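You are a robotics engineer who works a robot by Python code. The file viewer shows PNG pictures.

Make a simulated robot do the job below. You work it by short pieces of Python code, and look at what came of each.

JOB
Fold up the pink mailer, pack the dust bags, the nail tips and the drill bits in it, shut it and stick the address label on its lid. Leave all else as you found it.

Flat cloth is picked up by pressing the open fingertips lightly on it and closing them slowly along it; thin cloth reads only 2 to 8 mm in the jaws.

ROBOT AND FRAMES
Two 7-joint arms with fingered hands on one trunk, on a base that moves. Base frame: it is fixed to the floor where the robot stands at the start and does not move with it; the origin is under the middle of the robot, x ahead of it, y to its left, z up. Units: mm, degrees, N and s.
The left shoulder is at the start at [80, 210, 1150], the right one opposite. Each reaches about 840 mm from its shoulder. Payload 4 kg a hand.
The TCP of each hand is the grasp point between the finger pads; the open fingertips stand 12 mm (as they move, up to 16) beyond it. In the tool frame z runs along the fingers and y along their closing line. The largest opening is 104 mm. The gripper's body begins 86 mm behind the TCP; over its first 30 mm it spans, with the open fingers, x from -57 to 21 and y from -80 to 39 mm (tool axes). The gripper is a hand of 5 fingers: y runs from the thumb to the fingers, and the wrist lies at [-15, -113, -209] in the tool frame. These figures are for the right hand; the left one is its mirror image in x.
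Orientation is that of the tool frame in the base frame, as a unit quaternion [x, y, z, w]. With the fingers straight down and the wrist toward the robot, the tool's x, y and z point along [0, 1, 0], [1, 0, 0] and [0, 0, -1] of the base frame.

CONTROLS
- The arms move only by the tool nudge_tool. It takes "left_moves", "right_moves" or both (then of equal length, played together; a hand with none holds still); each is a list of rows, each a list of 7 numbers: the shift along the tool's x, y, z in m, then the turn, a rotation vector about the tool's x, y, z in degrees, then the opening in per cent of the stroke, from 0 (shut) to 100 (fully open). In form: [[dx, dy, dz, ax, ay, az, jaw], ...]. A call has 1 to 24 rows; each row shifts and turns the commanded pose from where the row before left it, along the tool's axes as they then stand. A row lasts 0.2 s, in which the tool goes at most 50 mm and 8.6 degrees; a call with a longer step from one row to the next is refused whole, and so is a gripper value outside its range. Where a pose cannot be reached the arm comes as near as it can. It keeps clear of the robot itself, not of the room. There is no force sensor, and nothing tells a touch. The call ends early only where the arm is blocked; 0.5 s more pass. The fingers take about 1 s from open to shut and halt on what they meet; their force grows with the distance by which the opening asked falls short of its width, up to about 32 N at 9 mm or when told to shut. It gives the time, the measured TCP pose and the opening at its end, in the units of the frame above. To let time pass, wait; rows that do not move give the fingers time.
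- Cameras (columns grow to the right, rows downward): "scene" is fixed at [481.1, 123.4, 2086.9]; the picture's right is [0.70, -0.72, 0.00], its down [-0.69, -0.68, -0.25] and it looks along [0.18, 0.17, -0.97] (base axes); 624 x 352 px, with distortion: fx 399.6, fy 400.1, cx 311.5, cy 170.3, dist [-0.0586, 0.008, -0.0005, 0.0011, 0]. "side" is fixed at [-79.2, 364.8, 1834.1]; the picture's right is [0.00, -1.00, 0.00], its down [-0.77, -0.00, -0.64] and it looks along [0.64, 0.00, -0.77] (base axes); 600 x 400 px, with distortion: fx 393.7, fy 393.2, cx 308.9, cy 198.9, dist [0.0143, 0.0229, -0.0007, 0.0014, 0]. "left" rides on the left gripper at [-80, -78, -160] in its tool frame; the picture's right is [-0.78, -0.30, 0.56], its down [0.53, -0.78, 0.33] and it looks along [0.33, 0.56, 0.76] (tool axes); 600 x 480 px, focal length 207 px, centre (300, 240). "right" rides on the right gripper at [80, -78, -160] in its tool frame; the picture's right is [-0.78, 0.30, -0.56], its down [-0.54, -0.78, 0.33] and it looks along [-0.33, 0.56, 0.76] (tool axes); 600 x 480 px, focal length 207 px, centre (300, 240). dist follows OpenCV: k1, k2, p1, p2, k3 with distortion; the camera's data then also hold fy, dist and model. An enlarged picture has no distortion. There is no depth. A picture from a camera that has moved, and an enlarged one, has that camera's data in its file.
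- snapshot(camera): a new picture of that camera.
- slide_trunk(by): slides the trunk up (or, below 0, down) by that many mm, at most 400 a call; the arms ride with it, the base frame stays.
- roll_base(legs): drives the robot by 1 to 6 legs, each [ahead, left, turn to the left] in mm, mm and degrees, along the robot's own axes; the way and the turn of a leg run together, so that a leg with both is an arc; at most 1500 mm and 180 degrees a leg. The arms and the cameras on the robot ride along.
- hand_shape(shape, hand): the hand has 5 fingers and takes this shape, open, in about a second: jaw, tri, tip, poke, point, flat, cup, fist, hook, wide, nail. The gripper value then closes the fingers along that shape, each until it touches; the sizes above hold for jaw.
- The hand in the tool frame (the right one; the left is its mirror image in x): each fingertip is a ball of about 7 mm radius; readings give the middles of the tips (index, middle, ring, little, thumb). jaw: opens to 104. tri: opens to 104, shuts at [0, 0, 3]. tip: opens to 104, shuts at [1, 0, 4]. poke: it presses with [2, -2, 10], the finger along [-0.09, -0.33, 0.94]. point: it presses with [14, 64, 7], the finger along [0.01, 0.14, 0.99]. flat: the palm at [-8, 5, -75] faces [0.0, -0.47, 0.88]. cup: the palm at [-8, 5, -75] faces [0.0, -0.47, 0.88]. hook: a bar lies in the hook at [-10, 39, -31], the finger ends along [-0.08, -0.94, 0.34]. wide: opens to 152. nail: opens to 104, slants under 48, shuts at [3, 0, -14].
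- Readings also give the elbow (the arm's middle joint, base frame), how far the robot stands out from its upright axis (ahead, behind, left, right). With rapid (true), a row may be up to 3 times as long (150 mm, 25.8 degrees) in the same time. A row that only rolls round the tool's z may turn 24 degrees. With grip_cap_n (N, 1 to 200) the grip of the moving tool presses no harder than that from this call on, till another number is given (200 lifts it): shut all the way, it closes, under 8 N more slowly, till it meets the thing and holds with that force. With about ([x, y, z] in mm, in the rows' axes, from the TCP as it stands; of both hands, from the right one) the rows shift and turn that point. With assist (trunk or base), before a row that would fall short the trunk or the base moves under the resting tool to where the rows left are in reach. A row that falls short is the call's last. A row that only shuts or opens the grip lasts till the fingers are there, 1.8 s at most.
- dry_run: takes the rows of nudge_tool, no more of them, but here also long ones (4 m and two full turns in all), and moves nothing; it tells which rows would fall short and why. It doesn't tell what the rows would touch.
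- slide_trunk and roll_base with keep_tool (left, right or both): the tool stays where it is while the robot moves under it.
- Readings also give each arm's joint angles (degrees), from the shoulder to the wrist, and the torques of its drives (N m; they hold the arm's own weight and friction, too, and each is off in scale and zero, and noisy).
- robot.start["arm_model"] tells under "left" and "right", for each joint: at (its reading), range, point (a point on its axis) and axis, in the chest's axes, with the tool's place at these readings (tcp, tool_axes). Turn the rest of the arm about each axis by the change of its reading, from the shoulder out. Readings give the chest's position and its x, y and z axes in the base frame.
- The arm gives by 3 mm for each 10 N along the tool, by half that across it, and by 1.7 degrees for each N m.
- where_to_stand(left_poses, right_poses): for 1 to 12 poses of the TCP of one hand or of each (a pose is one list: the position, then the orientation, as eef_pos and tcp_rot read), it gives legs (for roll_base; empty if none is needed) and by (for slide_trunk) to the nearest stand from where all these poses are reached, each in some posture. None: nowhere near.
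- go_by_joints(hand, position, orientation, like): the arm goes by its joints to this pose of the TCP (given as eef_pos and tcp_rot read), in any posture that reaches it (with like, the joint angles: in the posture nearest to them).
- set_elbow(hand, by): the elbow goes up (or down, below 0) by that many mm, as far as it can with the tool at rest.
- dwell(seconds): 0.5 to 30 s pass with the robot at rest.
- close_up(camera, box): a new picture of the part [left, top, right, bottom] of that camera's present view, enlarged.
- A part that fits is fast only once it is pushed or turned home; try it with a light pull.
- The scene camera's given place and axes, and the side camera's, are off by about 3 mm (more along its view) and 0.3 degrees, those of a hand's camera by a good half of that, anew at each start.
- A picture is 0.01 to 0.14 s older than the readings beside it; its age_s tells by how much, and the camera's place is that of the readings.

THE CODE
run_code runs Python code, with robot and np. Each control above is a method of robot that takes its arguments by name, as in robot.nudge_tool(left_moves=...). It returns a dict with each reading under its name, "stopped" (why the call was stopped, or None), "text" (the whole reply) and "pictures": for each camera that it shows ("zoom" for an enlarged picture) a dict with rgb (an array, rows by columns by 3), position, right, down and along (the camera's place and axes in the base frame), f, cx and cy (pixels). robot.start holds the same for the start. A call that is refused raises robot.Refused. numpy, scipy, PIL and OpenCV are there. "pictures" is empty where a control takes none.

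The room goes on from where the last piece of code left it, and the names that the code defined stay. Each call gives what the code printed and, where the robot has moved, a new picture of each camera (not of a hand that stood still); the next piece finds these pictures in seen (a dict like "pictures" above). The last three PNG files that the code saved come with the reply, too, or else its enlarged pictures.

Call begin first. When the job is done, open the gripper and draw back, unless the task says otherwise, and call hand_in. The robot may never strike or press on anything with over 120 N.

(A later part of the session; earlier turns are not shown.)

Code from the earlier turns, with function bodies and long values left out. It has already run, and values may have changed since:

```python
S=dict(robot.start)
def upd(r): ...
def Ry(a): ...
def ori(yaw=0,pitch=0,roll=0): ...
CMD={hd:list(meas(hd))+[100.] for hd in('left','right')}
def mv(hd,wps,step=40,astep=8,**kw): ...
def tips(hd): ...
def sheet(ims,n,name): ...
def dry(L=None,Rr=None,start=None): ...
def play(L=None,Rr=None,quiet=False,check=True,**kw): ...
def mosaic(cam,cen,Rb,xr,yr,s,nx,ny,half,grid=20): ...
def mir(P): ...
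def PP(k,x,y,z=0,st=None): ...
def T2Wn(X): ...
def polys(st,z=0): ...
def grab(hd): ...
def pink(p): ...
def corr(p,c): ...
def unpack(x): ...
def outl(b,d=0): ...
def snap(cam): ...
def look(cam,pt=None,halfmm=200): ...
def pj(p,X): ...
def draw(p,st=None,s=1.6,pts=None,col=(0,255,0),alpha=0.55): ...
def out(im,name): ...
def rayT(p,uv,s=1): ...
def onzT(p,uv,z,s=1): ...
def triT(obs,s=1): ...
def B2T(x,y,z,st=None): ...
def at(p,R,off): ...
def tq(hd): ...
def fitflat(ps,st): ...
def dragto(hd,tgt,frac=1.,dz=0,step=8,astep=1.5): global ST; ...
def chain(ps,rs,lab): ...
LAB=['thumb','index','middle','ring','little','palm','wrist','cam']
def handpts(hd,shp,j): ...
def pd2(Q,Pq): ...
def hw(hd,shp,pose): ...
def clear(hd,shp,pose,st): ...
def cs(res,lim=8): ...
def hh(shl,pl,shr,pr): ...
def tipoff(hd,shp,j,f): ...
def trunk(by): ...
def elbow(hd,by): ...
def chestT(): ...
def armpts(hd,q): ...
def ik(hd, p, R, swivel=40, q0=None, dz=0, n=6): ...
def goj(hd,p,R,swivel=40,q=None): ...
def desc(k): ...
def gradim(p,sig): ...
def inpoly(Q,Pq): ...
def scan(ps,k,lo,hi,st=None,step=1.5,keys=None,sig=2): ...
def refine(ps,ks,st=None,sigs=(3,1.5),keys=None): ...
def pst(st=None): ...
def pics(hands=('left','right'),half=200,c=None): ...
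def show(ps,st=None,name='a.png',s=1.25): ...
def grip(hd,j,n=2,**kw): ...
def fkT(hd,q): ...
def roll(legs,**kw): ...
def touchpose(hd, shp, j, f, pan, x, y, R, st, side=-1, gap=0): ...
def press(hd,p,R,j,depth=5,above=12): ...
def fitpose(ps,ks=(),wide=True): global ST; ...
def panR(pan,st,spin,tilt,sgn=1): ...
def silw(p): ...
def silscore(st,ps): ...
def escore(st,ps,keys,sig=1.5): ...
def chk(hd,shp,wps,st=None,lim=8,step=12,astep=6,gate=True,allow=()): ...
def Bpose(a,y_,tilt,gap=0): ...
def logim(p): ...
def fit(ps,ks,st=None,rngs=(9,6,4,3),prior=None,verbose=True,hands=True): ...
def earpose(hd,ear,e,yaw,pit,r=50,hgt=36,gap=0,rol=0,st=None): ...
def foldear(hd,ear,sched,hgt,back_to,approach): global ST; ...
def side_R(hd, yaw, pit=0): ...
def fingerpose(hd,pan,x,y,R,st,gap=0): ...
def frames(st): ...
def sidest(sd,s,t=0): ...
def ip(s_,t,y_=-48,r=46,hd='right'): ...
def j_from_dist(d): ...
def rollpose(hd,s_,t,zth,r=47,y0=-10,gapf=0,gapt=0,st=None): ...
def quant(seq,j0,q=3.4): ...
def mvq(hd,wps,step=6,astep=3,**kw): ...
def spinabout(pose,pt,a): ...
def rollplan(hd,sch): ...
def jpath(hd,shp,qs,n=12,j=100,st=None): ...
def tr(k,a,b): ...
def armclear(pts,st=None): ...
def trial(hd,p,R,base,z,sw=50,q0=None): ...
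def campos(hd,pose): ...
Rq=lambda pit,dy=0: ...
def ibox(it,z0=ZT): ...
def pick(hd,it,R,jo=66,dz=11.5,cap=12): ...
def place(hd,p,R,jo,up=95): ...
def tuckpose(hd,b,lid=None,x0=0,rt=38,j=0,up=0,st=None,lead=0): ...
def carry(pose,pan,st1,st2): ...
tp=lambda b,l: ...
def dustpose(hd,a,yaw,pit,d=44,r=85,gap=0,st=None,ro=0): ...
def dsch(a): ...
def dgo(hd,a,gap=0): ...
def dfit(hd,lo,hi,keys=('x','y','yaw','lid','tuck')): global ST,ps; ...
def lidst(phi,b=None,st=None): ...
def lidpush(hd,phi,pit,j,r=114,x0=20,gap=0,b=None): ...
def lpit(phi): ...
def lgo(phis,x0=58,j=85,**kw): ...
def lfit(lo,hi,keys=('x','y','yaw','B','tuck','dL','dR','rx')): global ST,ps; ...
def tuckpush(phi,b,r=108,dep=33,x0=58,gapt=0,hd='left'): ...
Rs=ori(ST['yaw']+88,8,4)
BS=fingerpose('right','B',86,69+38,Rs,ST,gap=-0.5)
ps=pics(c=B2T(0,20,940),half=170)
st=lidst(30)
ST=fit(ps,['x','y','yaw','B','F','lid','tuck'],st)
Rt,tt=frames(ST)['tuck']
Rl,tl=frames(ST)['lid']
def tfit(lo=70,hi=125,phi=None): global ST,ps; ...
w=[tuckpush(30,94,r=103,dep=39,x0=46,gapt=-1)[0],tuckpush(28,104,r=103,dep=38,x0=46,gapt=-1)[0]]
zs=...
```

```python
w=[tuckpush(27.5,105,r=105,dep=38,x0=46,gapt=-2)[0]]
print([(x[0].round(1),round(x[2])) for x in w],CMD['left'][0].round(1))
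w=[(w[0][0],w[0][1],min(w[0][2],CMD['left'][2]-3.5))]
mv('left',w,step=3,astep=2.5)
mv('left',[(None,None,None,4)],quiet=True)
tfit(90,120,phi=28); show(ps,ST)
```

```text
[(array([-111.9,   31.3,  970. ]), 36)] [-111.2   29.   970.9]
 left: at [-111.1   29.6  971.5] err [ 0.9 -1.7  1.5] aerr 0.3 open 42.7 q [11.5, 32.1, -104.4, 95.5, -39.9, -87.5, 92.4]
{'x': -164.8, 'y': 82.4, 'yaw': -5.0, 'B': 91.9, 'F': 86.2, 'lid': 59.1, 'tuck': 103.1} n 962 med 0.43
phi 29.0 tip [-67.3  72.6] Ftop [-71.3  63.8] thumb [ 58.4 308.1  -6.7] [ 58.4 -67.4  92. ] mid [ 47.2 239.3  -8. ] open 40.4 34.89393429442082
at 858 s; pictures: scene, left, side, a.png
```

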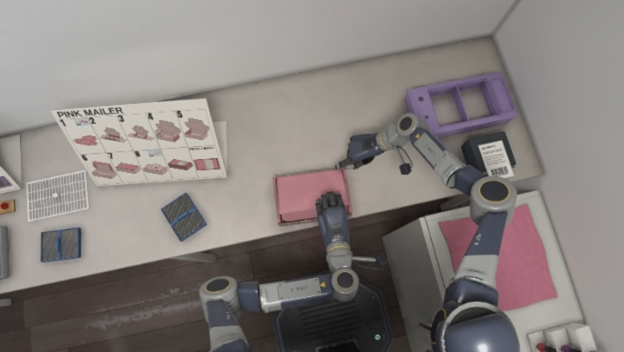

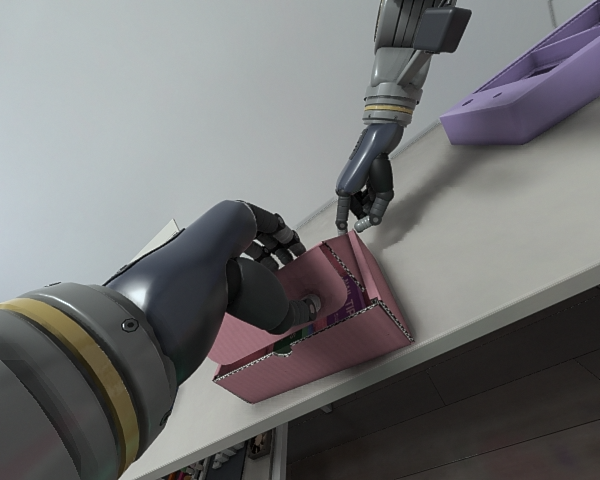

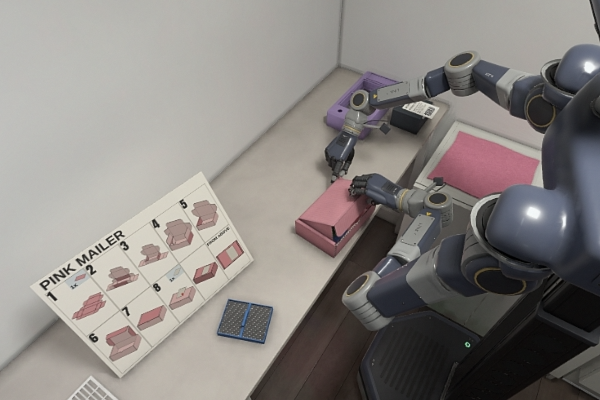

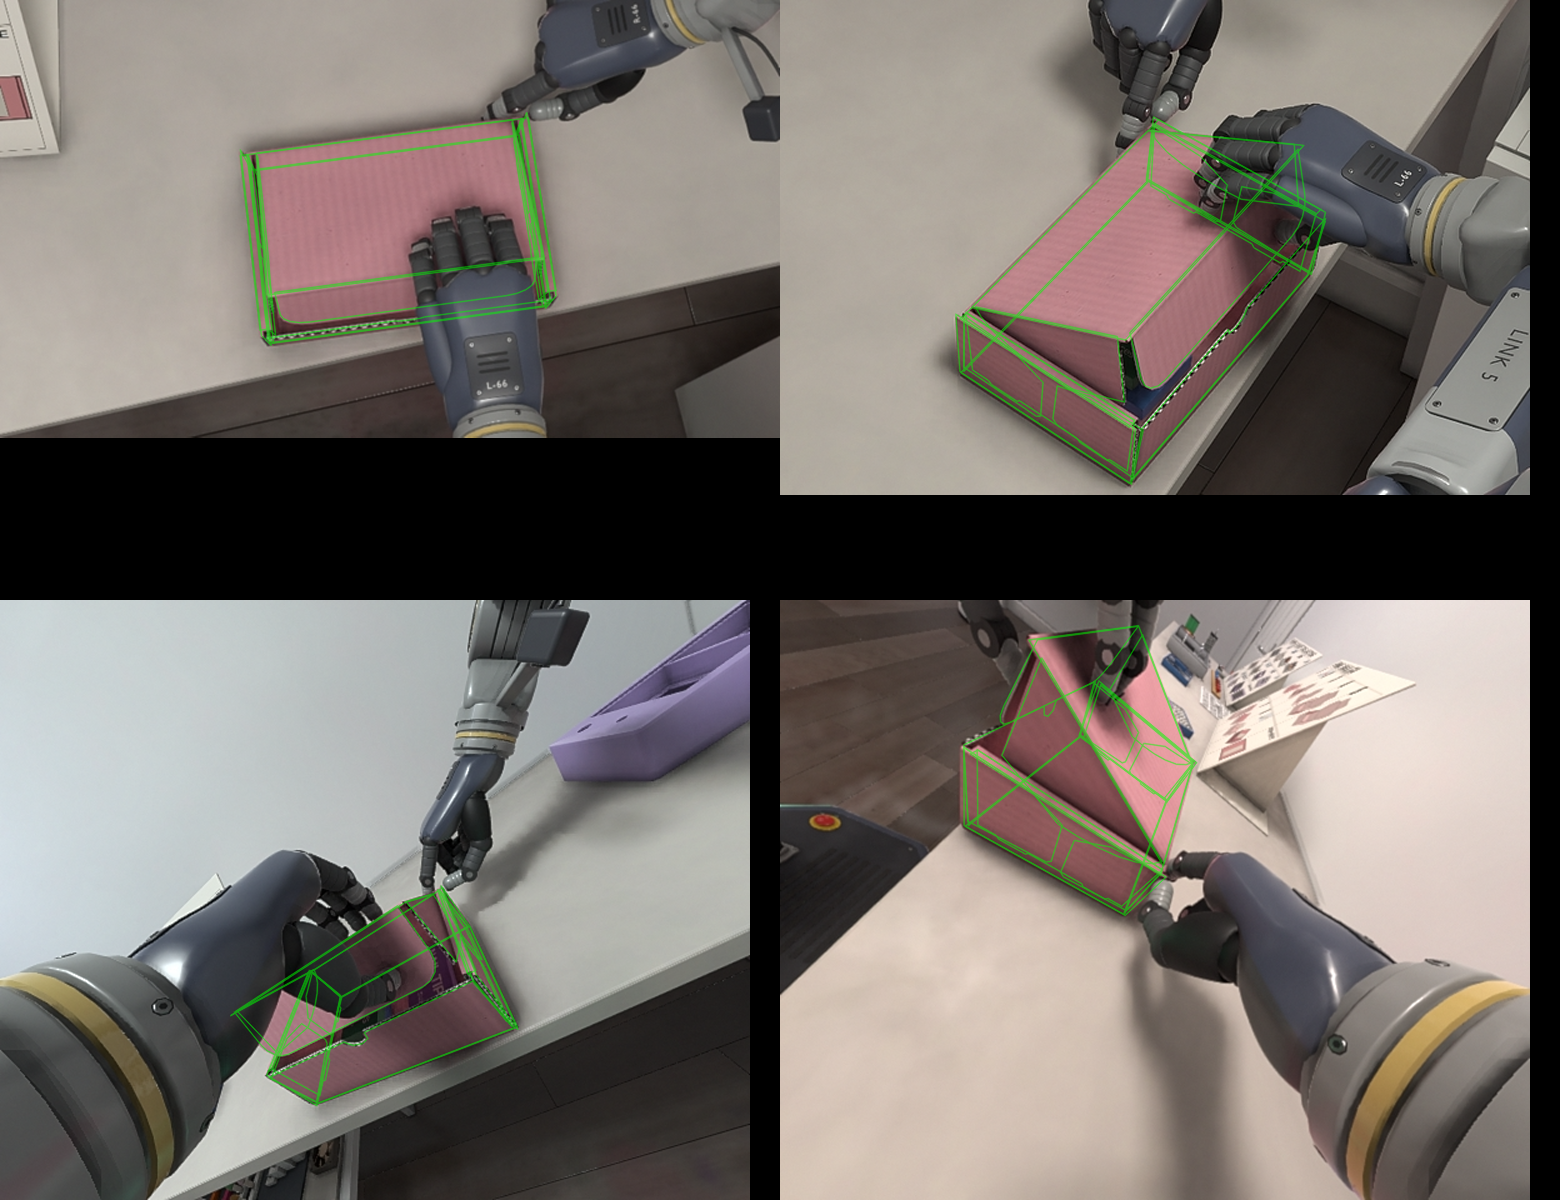

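```python
G0=(CMD['left'][0].copy(),CMD['left'][1].copy(),CMD['left'][2]); SG=dict(ST)
lp=lambda phi: carry(G0,'lid',SG,lidst(phi,st=SG))
mv('left',[lp(27),lp(25),lp(23),lp(21.3)],step=4,astep=2)
tfit(90,120,phi=21.5)
zs=[look('side',B2T(-60,-65,935),55),look('left',B2T(80,-65,935),50),look('right',B2T(90,-65,935),50),look('scene',B2T(-50,-65,935),60)]
sheet([draw(p,None,1.25) for p in zs],2,'b.png')
```

```text
left: at [-112.1   25.1  956.2] err [ 0.2 -1.4  1.8] aerr 0.2 open 37.9 q [11.6, 30.4, -110.8, 89.3, -50.0, -88.7, 101.1]
{'x': -165.5, 'y': 81.8, 'yaw': -5.4, 'B': 91.3, 'F': 85.7, 'lid': 67.6, 'tuck': 108.5} n 927 med 0.44
phi 21.1 tip [-61.2  53.4] Ftop [-71.9  63.8] thumb [ 58.5 304.8  -8.3] [ 58.5 -67.2  75.6] mid [ 47.3 239.2  -8.9] open 37.9 34.89393429442082
at 860 s; pictures: scene, left, side, b.png
```

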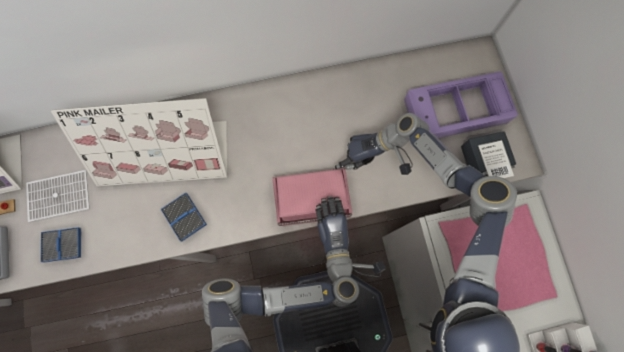

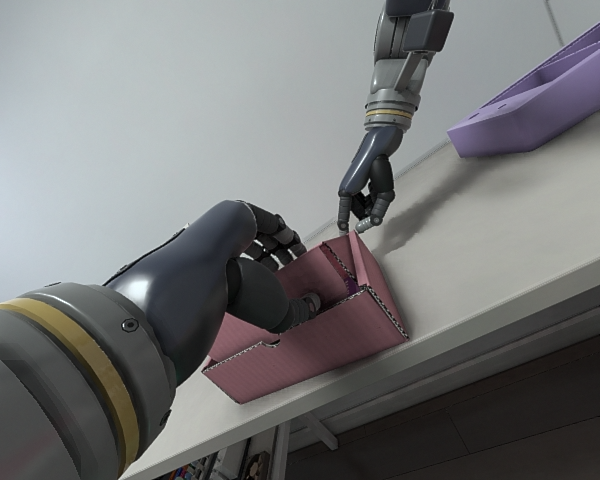

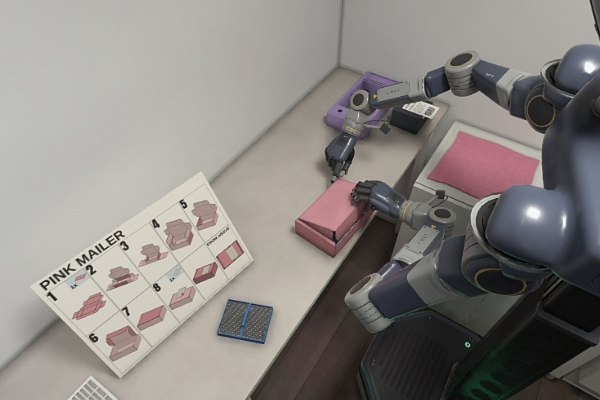

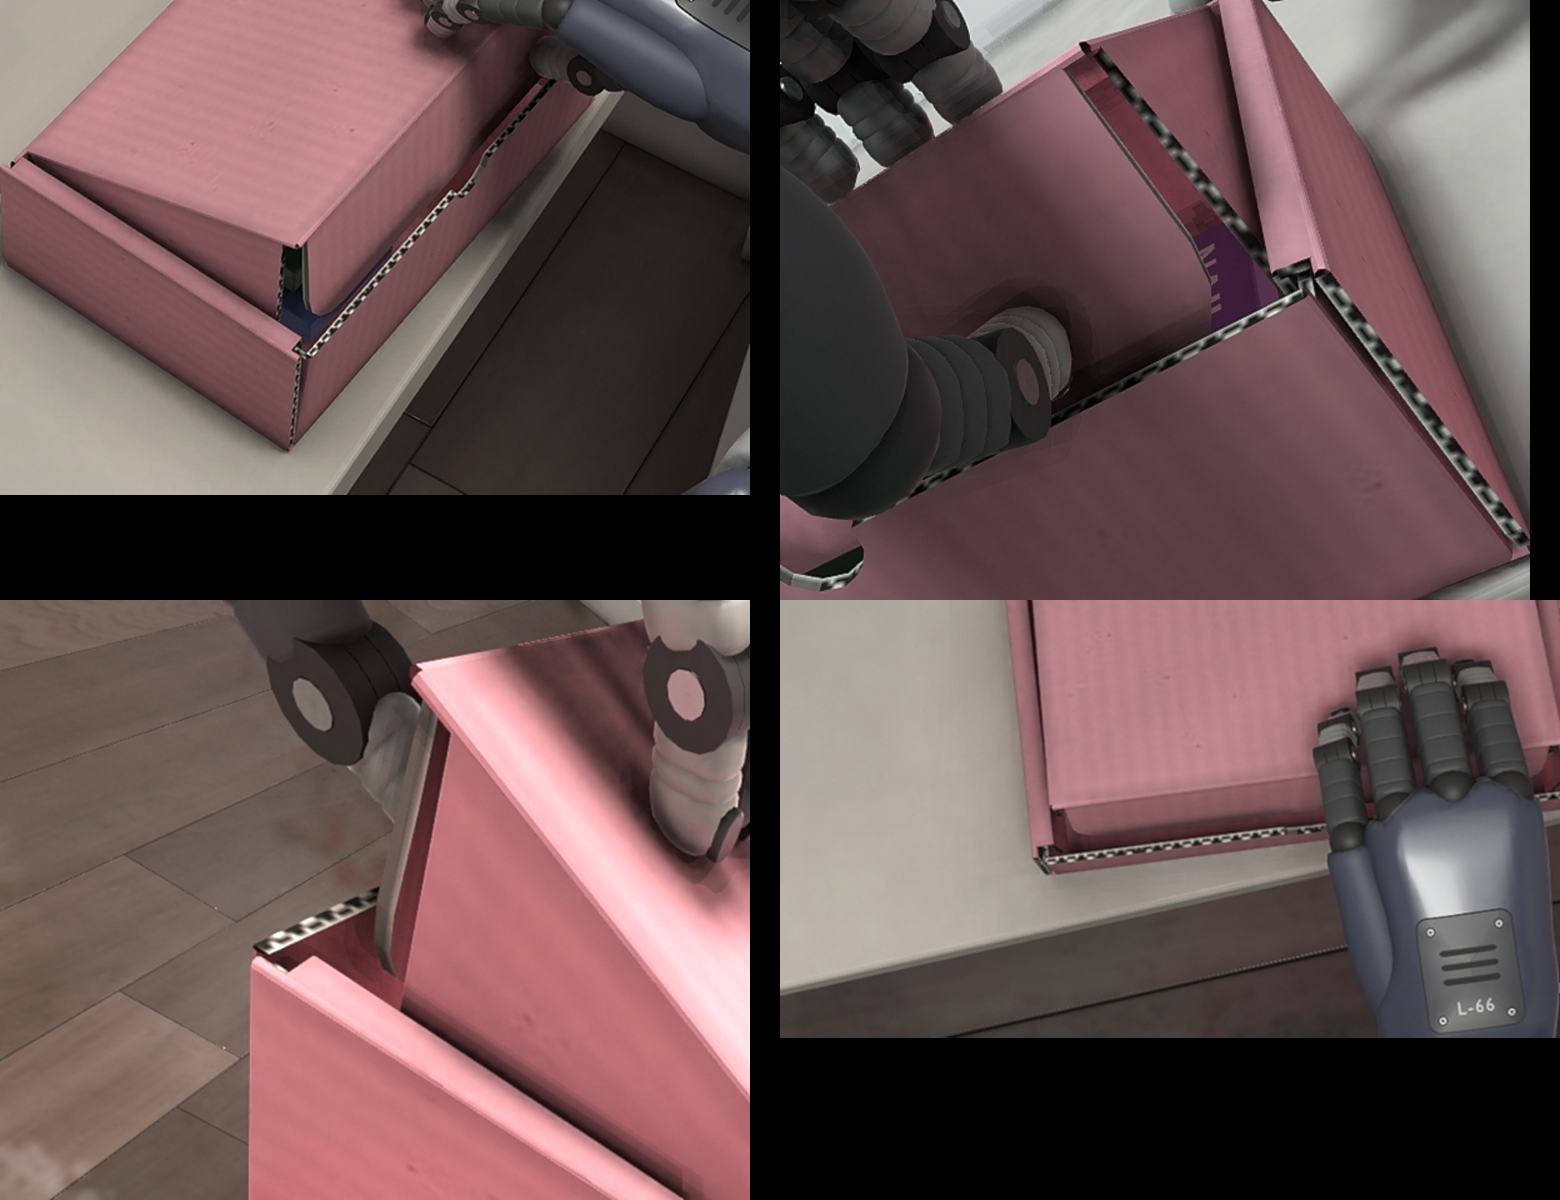

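```python
hd='left'
j=CMD[hd][2]; pit0=np.degrees(np.arctan2(CMD[hd][1][1,2],-CMD[hd][1][2,2])); print(pit0)
def lp2(phi,pit,r=105,gap=0): return lidpush(hd,phi,pit,j,r=r,x0=47,gap=gap)[0]
print(lp2(21.1,pit0)[0],CMD[hd][0])
W=[(21,pit0-7),(20.5,pit0-15),(19,pit0-24),(16,10),(13,4),(10,0)]
for f,pt in W: print(f,round(pt),cs(clear(hd,'jaw',lp2(f,pt),lidst(f,94)),10))
mv(hd,[lp2(f,pt) for f,pt in W],step=4,astep=3)
tfit(80,105,phi=11)
zs=[look('side',B2T(0,-35,935),85),look('left'),look('right',B2T(90,-45,925),70),look('scene',B2T(0,0,935),100)]
sheet([draw(p,None,1.25) for p in zs],2,'b.png')
```

```text
41.513834713597866
[-129.4   28.7  957.4] [-112.4   26.5  954.4]
21 35 tuck:-5(thumb-) lid:0(index-) F:9(thumb+)
20.5 27 lid:-0(index-) tuck:0(thumb-)
19 18 lid:0(index-) tuck:6(thumb-)
16 10 lid:0(index-)
13 4 lid:-0(index-)
10 0 lid:-0(index-)
 left: at [-129.7   17.3  957.6] err [ 0.6 -0.9  1.5] aerr 0.2 open 36.6 q [10.5, 37.3, -83.5, 99.5, 2.3, -89.8, 70.7]
{'x': -177.8, 'y': 85.9, 'yaw': -10.1, 'B': 91.6, 'F': 85.5, 'lid': 78.0, 'tuck': 111.9} n 819 med 0.45
phi 10.4 tip [-53.9  30.2] Ftop [-72.1  63.8] thumb [ 62.4 260.2 -18.8] [ 62.4 -84.4  91.8] mid [ 46.3 240.   -9.9] open 36.6 34.89393429442082
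at 864 s; pictures: scene, left, side, b.png
```

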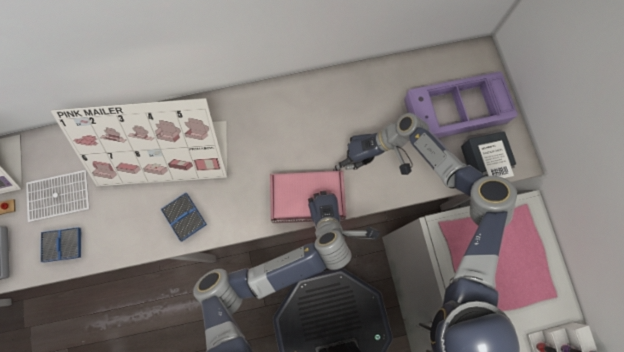

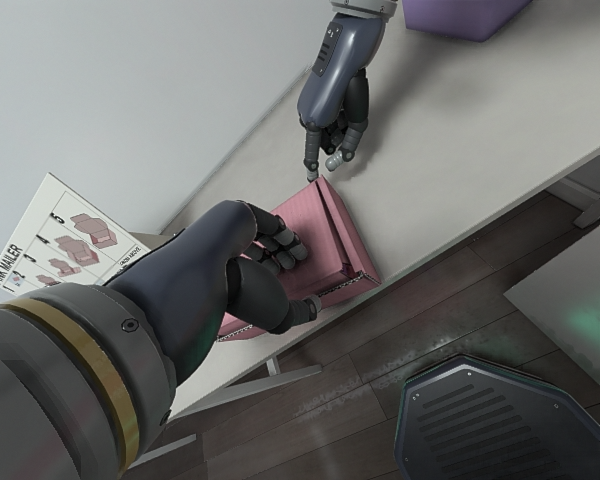

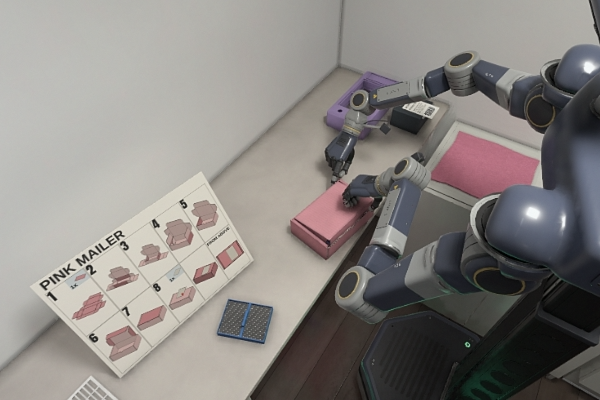

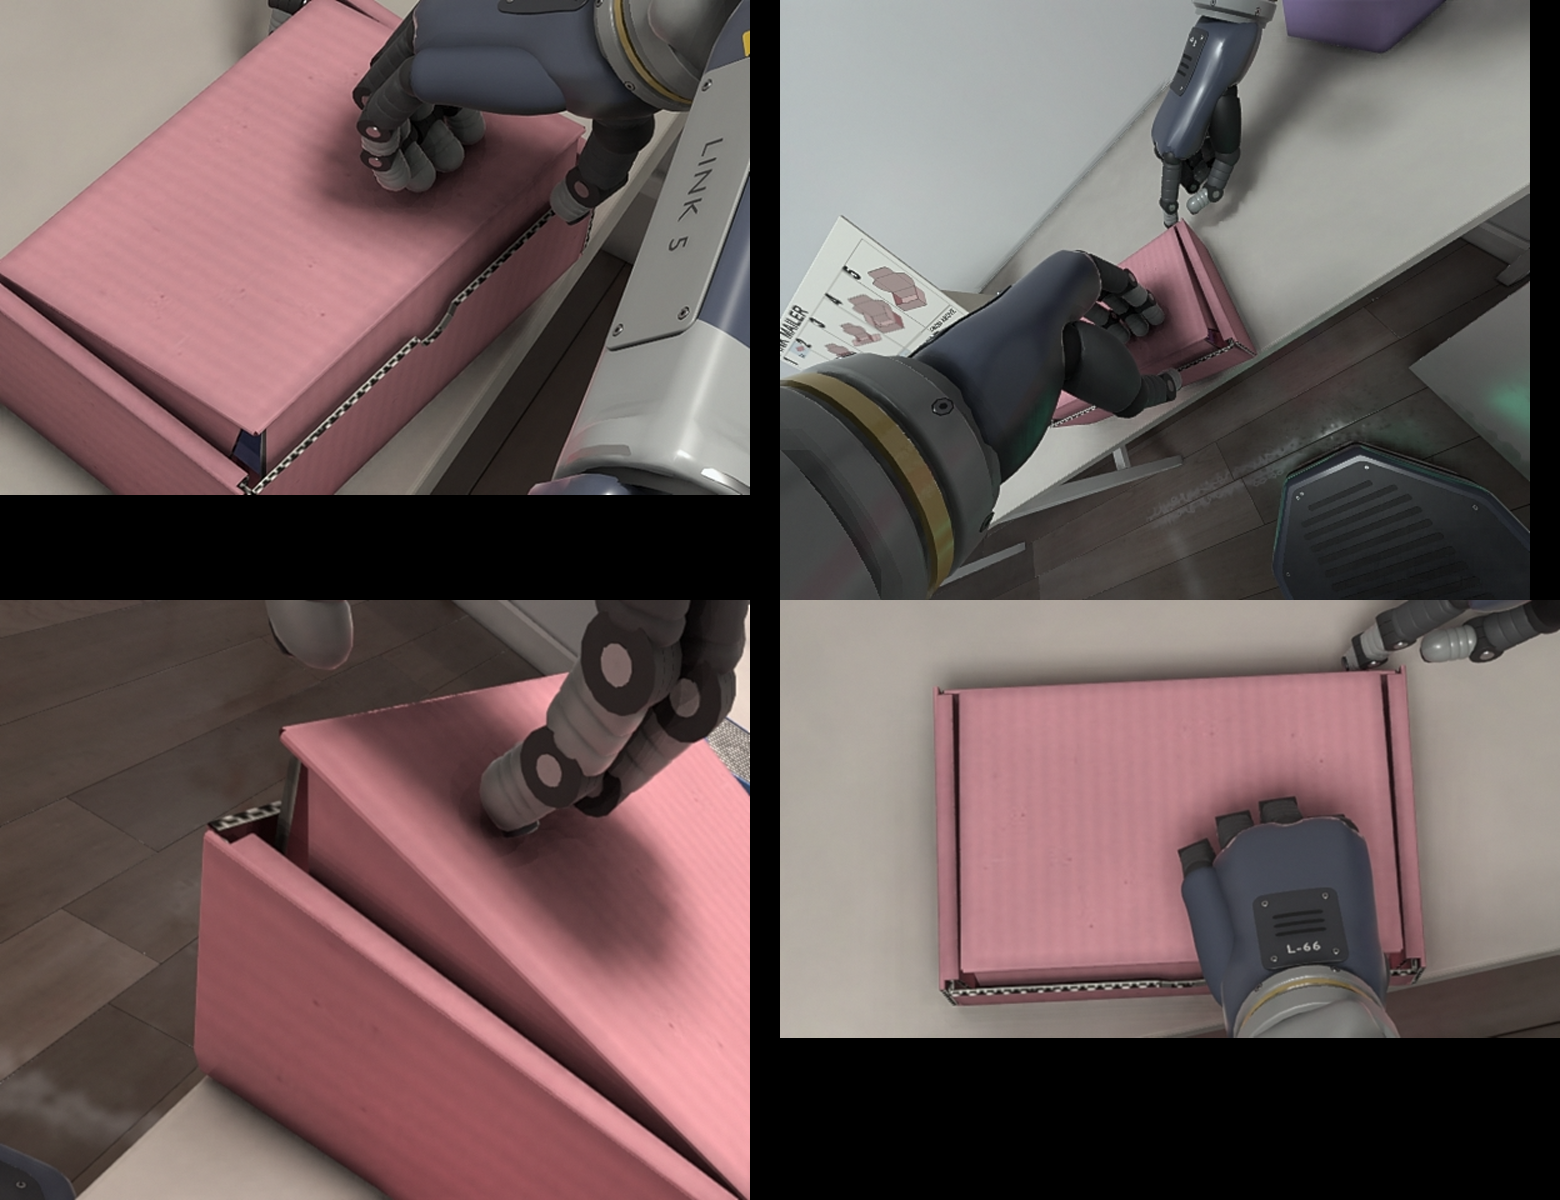

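```python
ST['tuck']=92
G0=(CMD['left'][0].copy(),CMD['left'][1].copy(),CMD['left'][2]); SG=dict(ST)
Rl,tl=frames(SG)['lid']; fl=Rl.T@(G0[0]+G0[1]@tipoff('left','jaw',G0[2],1)-tl)
def lp3(phi,dz=0):
    R2,t2=frames(lidst(phi,st=SG))['lid']; return (G0[0]+(R2@fl+t2)-(Rl@fl+tl)+[0,0,dz],G0[1],G0[2])
t0=np.array(tq('left'))
mv('left',[lp3(7),lp3(4),lp3(1.5)],step=4); print(np.array(tq('left'))-t0)
mv('left',[lp3(-1)],step=3); print(np.array(tq('left'))-t0)
def cfit(lo=-5,hi=15):
    global ST,ps
    ps=pics(c=B2T(0,0,920),half=150); st=dict(ST); st['lid']=scan(ps,'lid',180-st['B']-hi,180-st['B']-lo,st,step=0.7); ST=fit(ps,['x','y','yaw','B','F','lid'],st); print('phi',round(180-ST['B']-ST['lid'],1))
cfit(); print(tips('left')[:,2].round(1))
zs=[look('side',B2T(0,-35,925),85),look('left'),look('right',B2T(90,-45,925),70),look('scene',B2T(0,0,925),100)]
sheet([draw(p,None,1.25) for p in zs],2,'b.png')
```

```text
left: at [-130.1   15.5  941.2] err [0.7 0.  0.8] aerr 0.2 open 36.6 q [11.7, 35.5, -85.3, 98.2, 0.4, -87.6, 71.2]
[ 1.  -0.1  0.2  0.3 -0.2 -0.1 -0. ]
 left: at [-130.4   15.3  938.4] err [0.5 0.2 2.5] aerr 0.1 open 37.3 q [11.9, 35.1, -85.6, 97.7, 0.0, -87.0, 71.3]
[ 0.4 -0.7 -0.3  0.8 -0.1  0.2  0. ]
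{'x': -177.9, 'y': 85.9, 'yaw': -10.0, 'B': 91.3, 'F': 85.6, 'lid': 88.9} n 788 med 0.41
phi -0.2
[934.4 933.8 938.5 950.1 935.3]
at 866 s; pictures: scene, left, side, b.png
```

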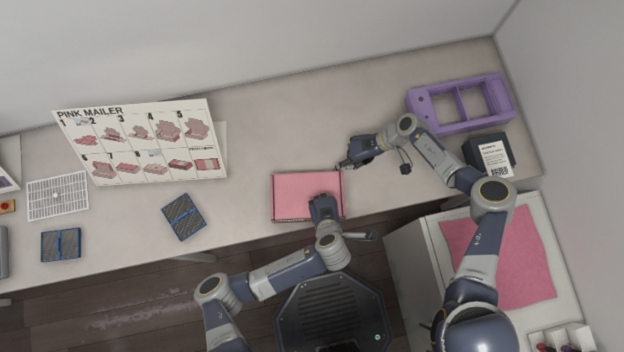

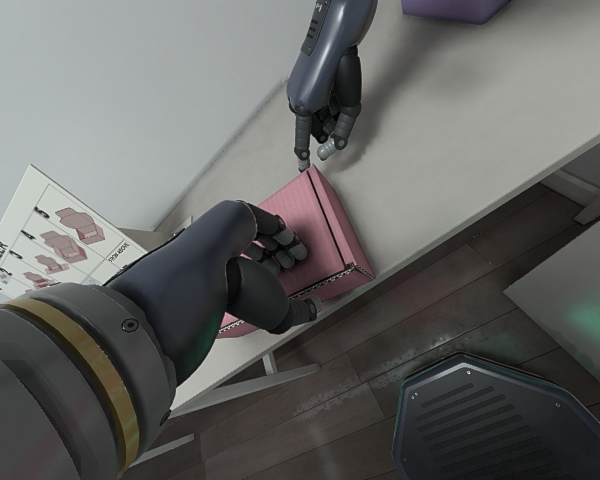

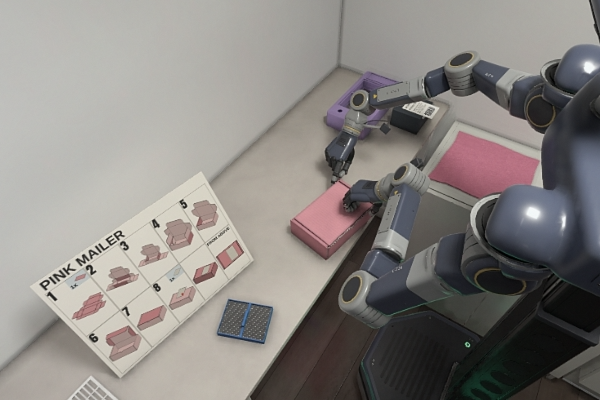

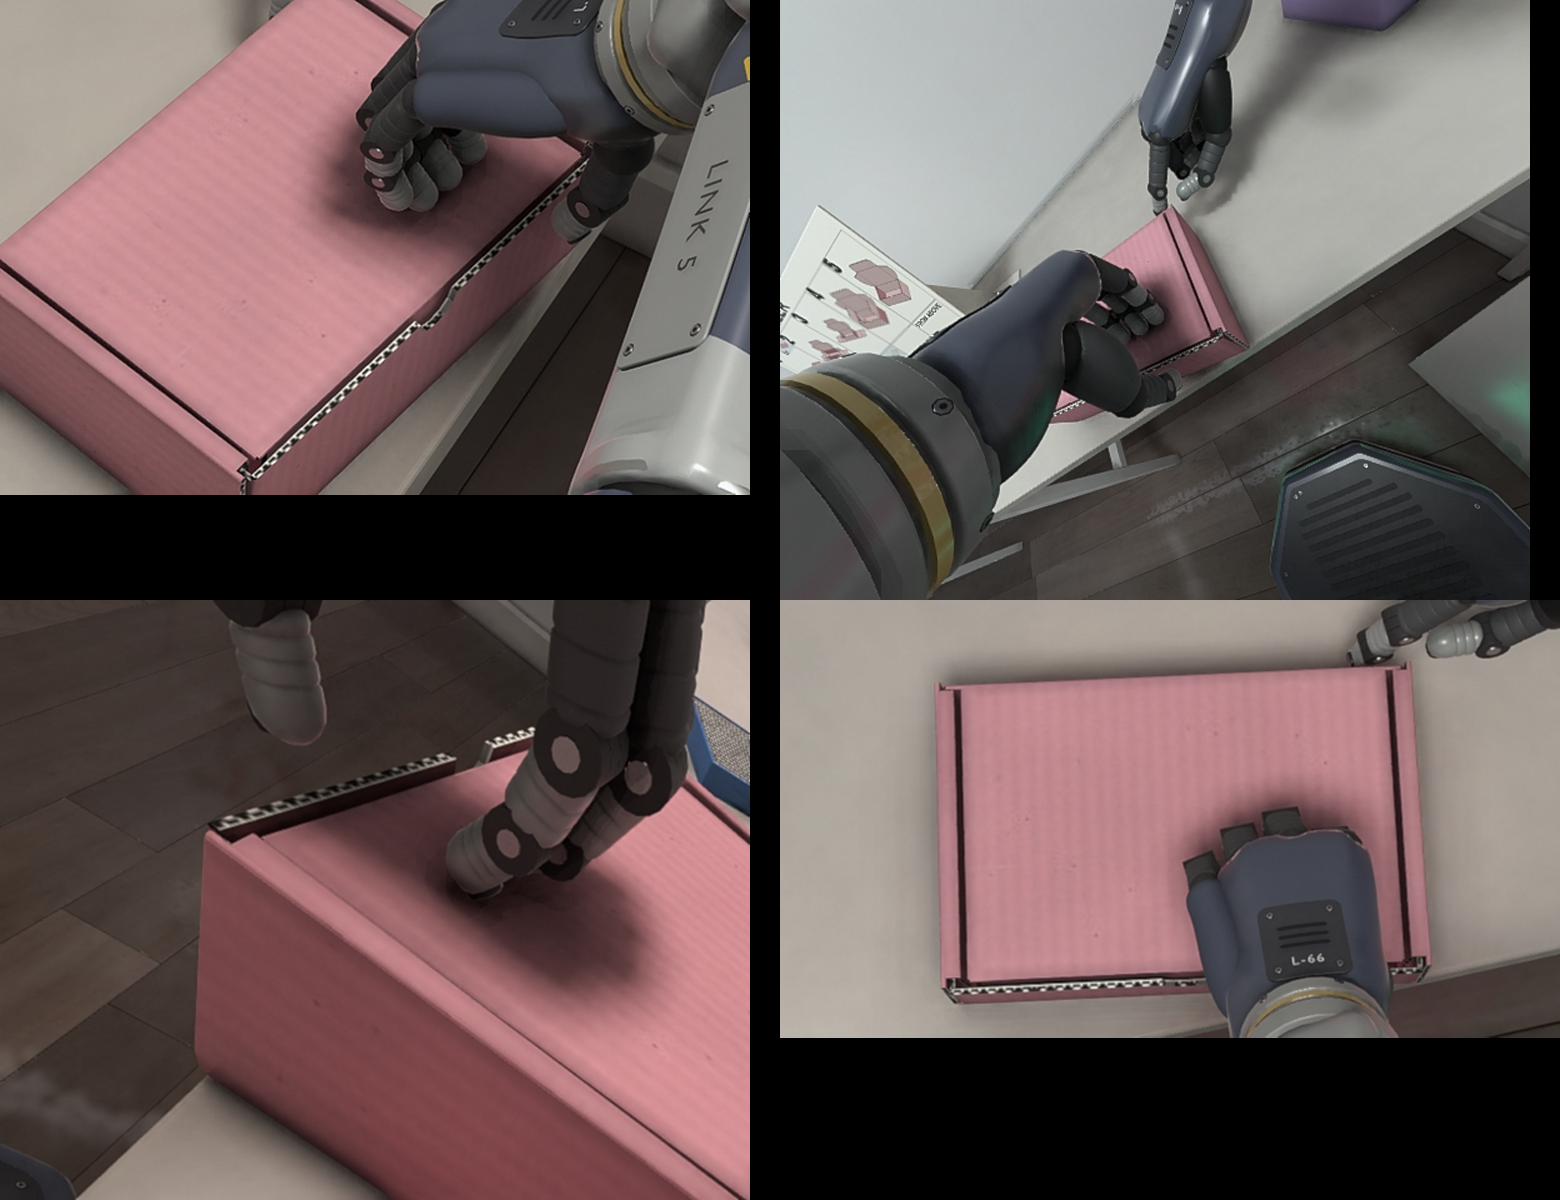

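```python
mv('left',[lp3(-2.3)],step=2); print(np.array(tq('left'))-t0); cfit()
mv('left',[lp3(0,dz=8)],step=3)
upd(robot.dwell(seconds=2))
cfit(); print(tips('left')[:,2].round(1))
zs=[look('side',B2T(0,-35,925),85),look('left'),look('right',B2T(90,-45,925),70),look('scene',B2T(0,0,925),100)]
sheet([draw(p,None,1.25) for p in zs],2,'b.png')
```

```text
left: at [-129.8   15.4  935.9] err [1.1 0.4 2.3] aerr 0.4 open 36.0 q [12.3, 34.8, -85.9, 97.6, -0.4, -86.5, 71.3]
[ 0.9 -1.1 -0.8 -0.   0.1 -0.2 -0. ]
{'x': -177.8, 'y': 86.0, 'yaw': -9.9, 'B': 91.4, 'F': 85.7, 'lid': 89.9} n 776 med 0.39
phi -1.3
 left: at [-130.4   15.6  945.7] err [ 0.4  0.4 -0. ] aerr 0.1 open 36.9 q [11.4, 35.5, -84.5, 98.7, 0.6, -88.4, 70.7]
{'x': -177.8, 'y': 86.0, 'yaw': -10.1, 'B': 91.4, 'F': 85.3, 'lid': 90.6} n 779 med 0.43
phi -2.0
[941.5 940.8 945.5 957.1 942.4]
at 871 s; pictures: scene, left, side, b.png
```

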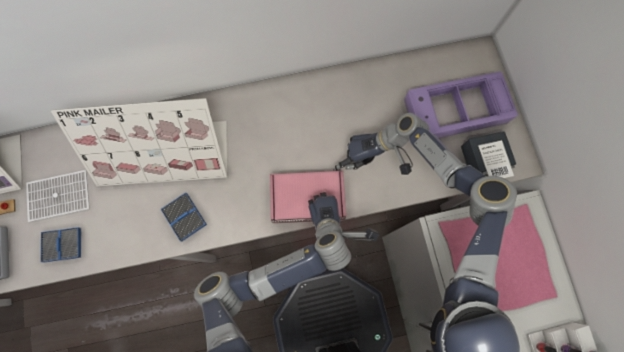

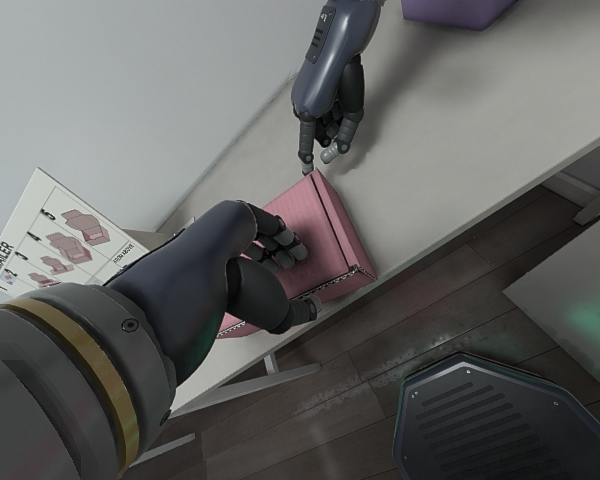

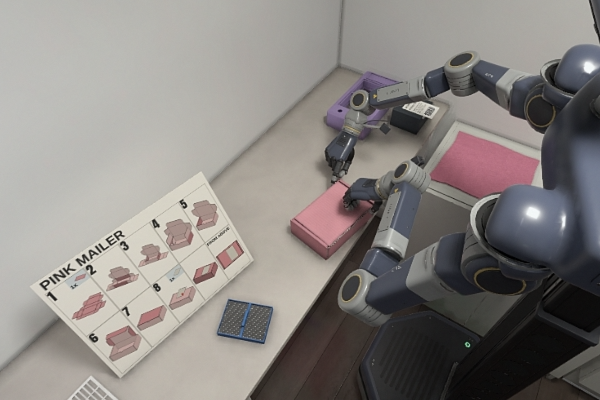

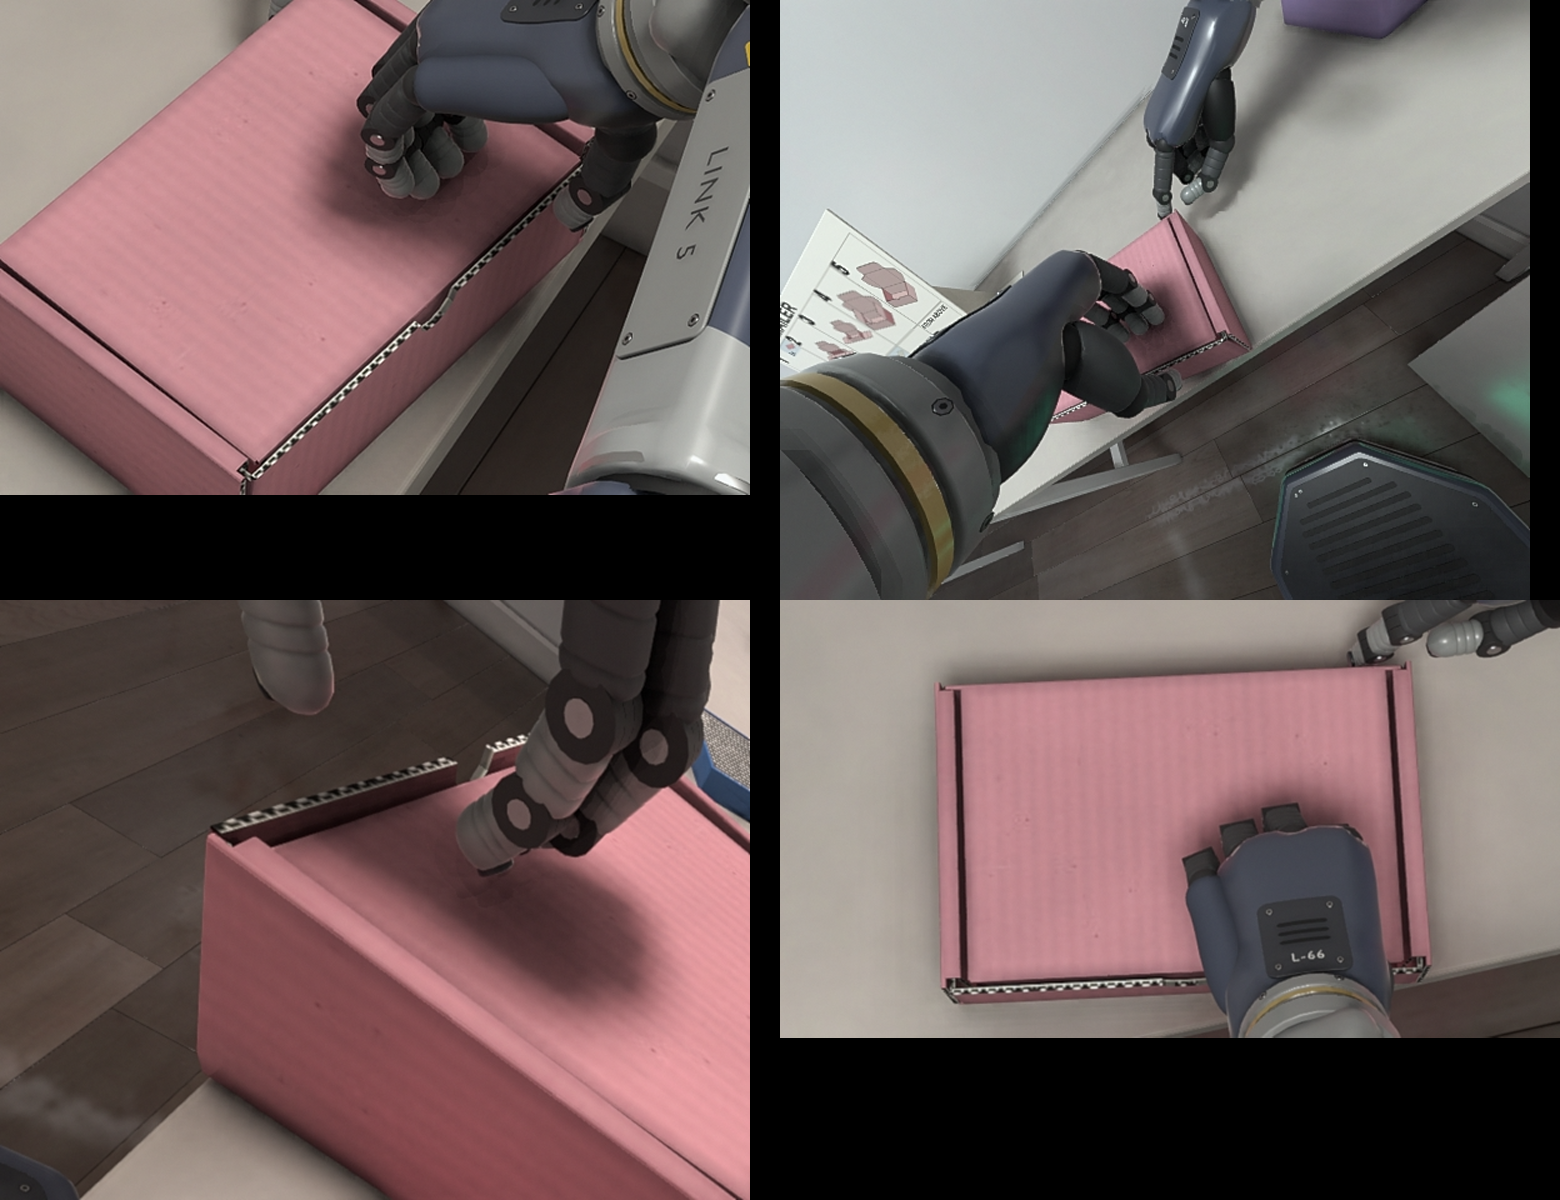

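```python
hd='right'
p,R,j=CMD[hd]
mv(hd,[(p+[3,18,5],R,100),(p+[60,25,70],R,100),([90,120,1030],ori(60,5),100)],step=20)
hd='left'
p,R,j=CMD[hd]
Rp_=ori(0,32)
def thumbat(pt,j=60): return (at(pt,Rp_,tipoff('left','jaw',j,5)),Rp_,j)
print(LAB)
a=B2T(32,-95,908)
w=[(p+[0,-5,22],R,60),thumbat(a+[0,0,35]),thumbat(a)]
chk(hd,'jaw',w,lim=12)
mv(hd,w,step=15)
print(tips(hd).round(), a)
mv(hd,[thumbat(a+[0,35,0])],step=6)
cfit()
show(ps,ST)
```

```text
right: at [  90.   119.6 1030.8] err [ 0.  -0.4  0.8] aerr 0.3 open 0.0 q [63.4, 94.8, -117.7, 82.2, -34.4, 40.5, 105.6]
['thumb', 'index', 'middle', 'ring', 'little', 'palm', 'wrist', 'cam']
left path clear: F:-18(palm+) tuck:-17(palm-) lid:-17(palm+) table:-12(thumb) base:-11(thumb+) B:-1(middle+)
Traceback (most recent call last):
  File "code159", line 11, in <module>
    chk(hd,'jaw',w,lim=12)
    ~~~^^^^^^^^^^^^^^^^^^^
  File "code52", line 9, in chk
    if gate and bad: raise Abort('would hit '+str(bad))
                     ^^^^^^^^^^^^^^^^^^^^^^^^^^^^^^^^^^
Abort: would hit ['table']
at 873 s; pictures: scene, right, side
```

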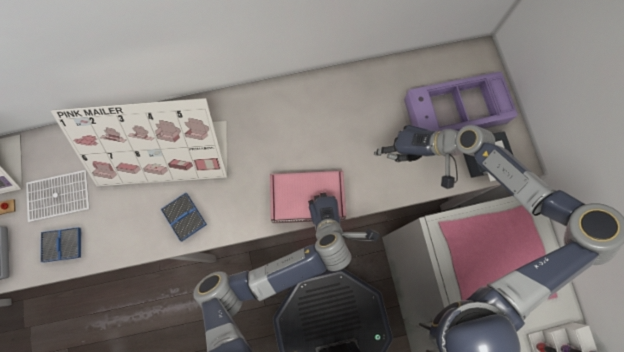

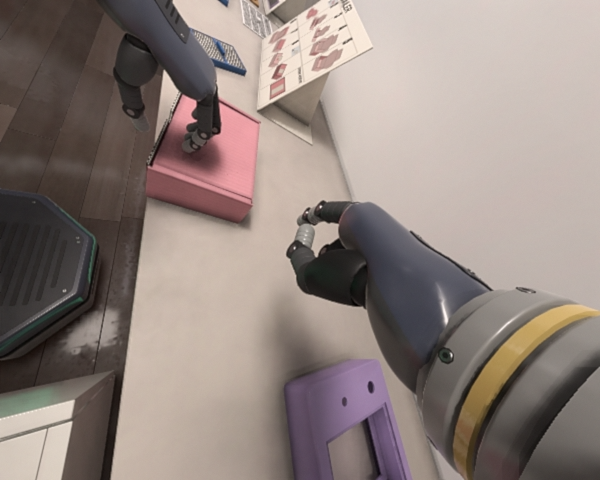

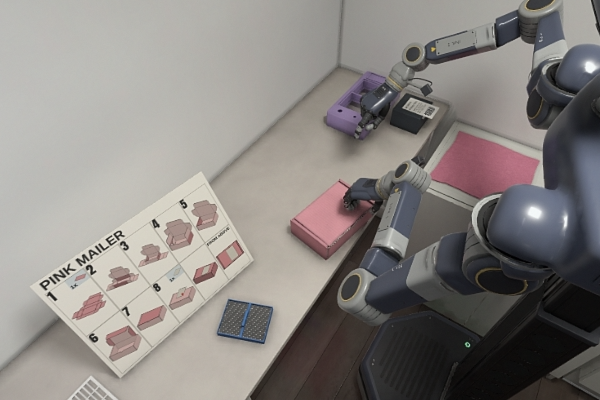

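```python
hd='left'
p,R,j=CMD[hd]
def thumbat(pt,j=60): return (at(pt,Rp_,tipoff('left','jaw',j,0)),Rp_,j)
a=B2T(32,-95,912)
w=[(p+[0,-5,22],R,60),thumbat(a+[0,0,35]),thumbat(a)]
b_=chk(hd,'jaw',w,lim=12)
assert min(v[0] for k,v in b_.items())>2
mv(hd,w,step=15)
print(tips(hd).round(), a)
mv(hd,[thumbat(a+[0,32,0])],step=6)
ST['y']+=14; ST['yaw']+=4
cfit()
show(ps,ST)
```

```text
left path clear: 
 left: at [-161.2   16.2  935.9] err [ 1.7 -1.9  1.1] aerr 0.3 open 60.6 q [25.2, 31.0, -118.5, 96.3, -41.9, -88.9, 99.1]
[[-155.   51.  953.]
 [-172.   50.  953.]
 [-190.   49.  955.]
 [-204.   44.  967.]
 [-161.  -15.  912.]] [-162.9  -13.1  912. ]
 left: at [-162.3   48.8  935.8] err [ 0.6 -1.3  1. ] aerr 0.2 open 62.2 q [23.5, 33.2, -113.5, 93.5, -39.1, -84.5, 98.5]
{'x': -178.8, 'y': 100.2, 'yaw': -8.6, 'B': 92.8, 'F': 85.4, 'lid': 89.2} n 769 med 0.59
phi -2.0
at 878 s; pictures: scene, left, side, a.png
```

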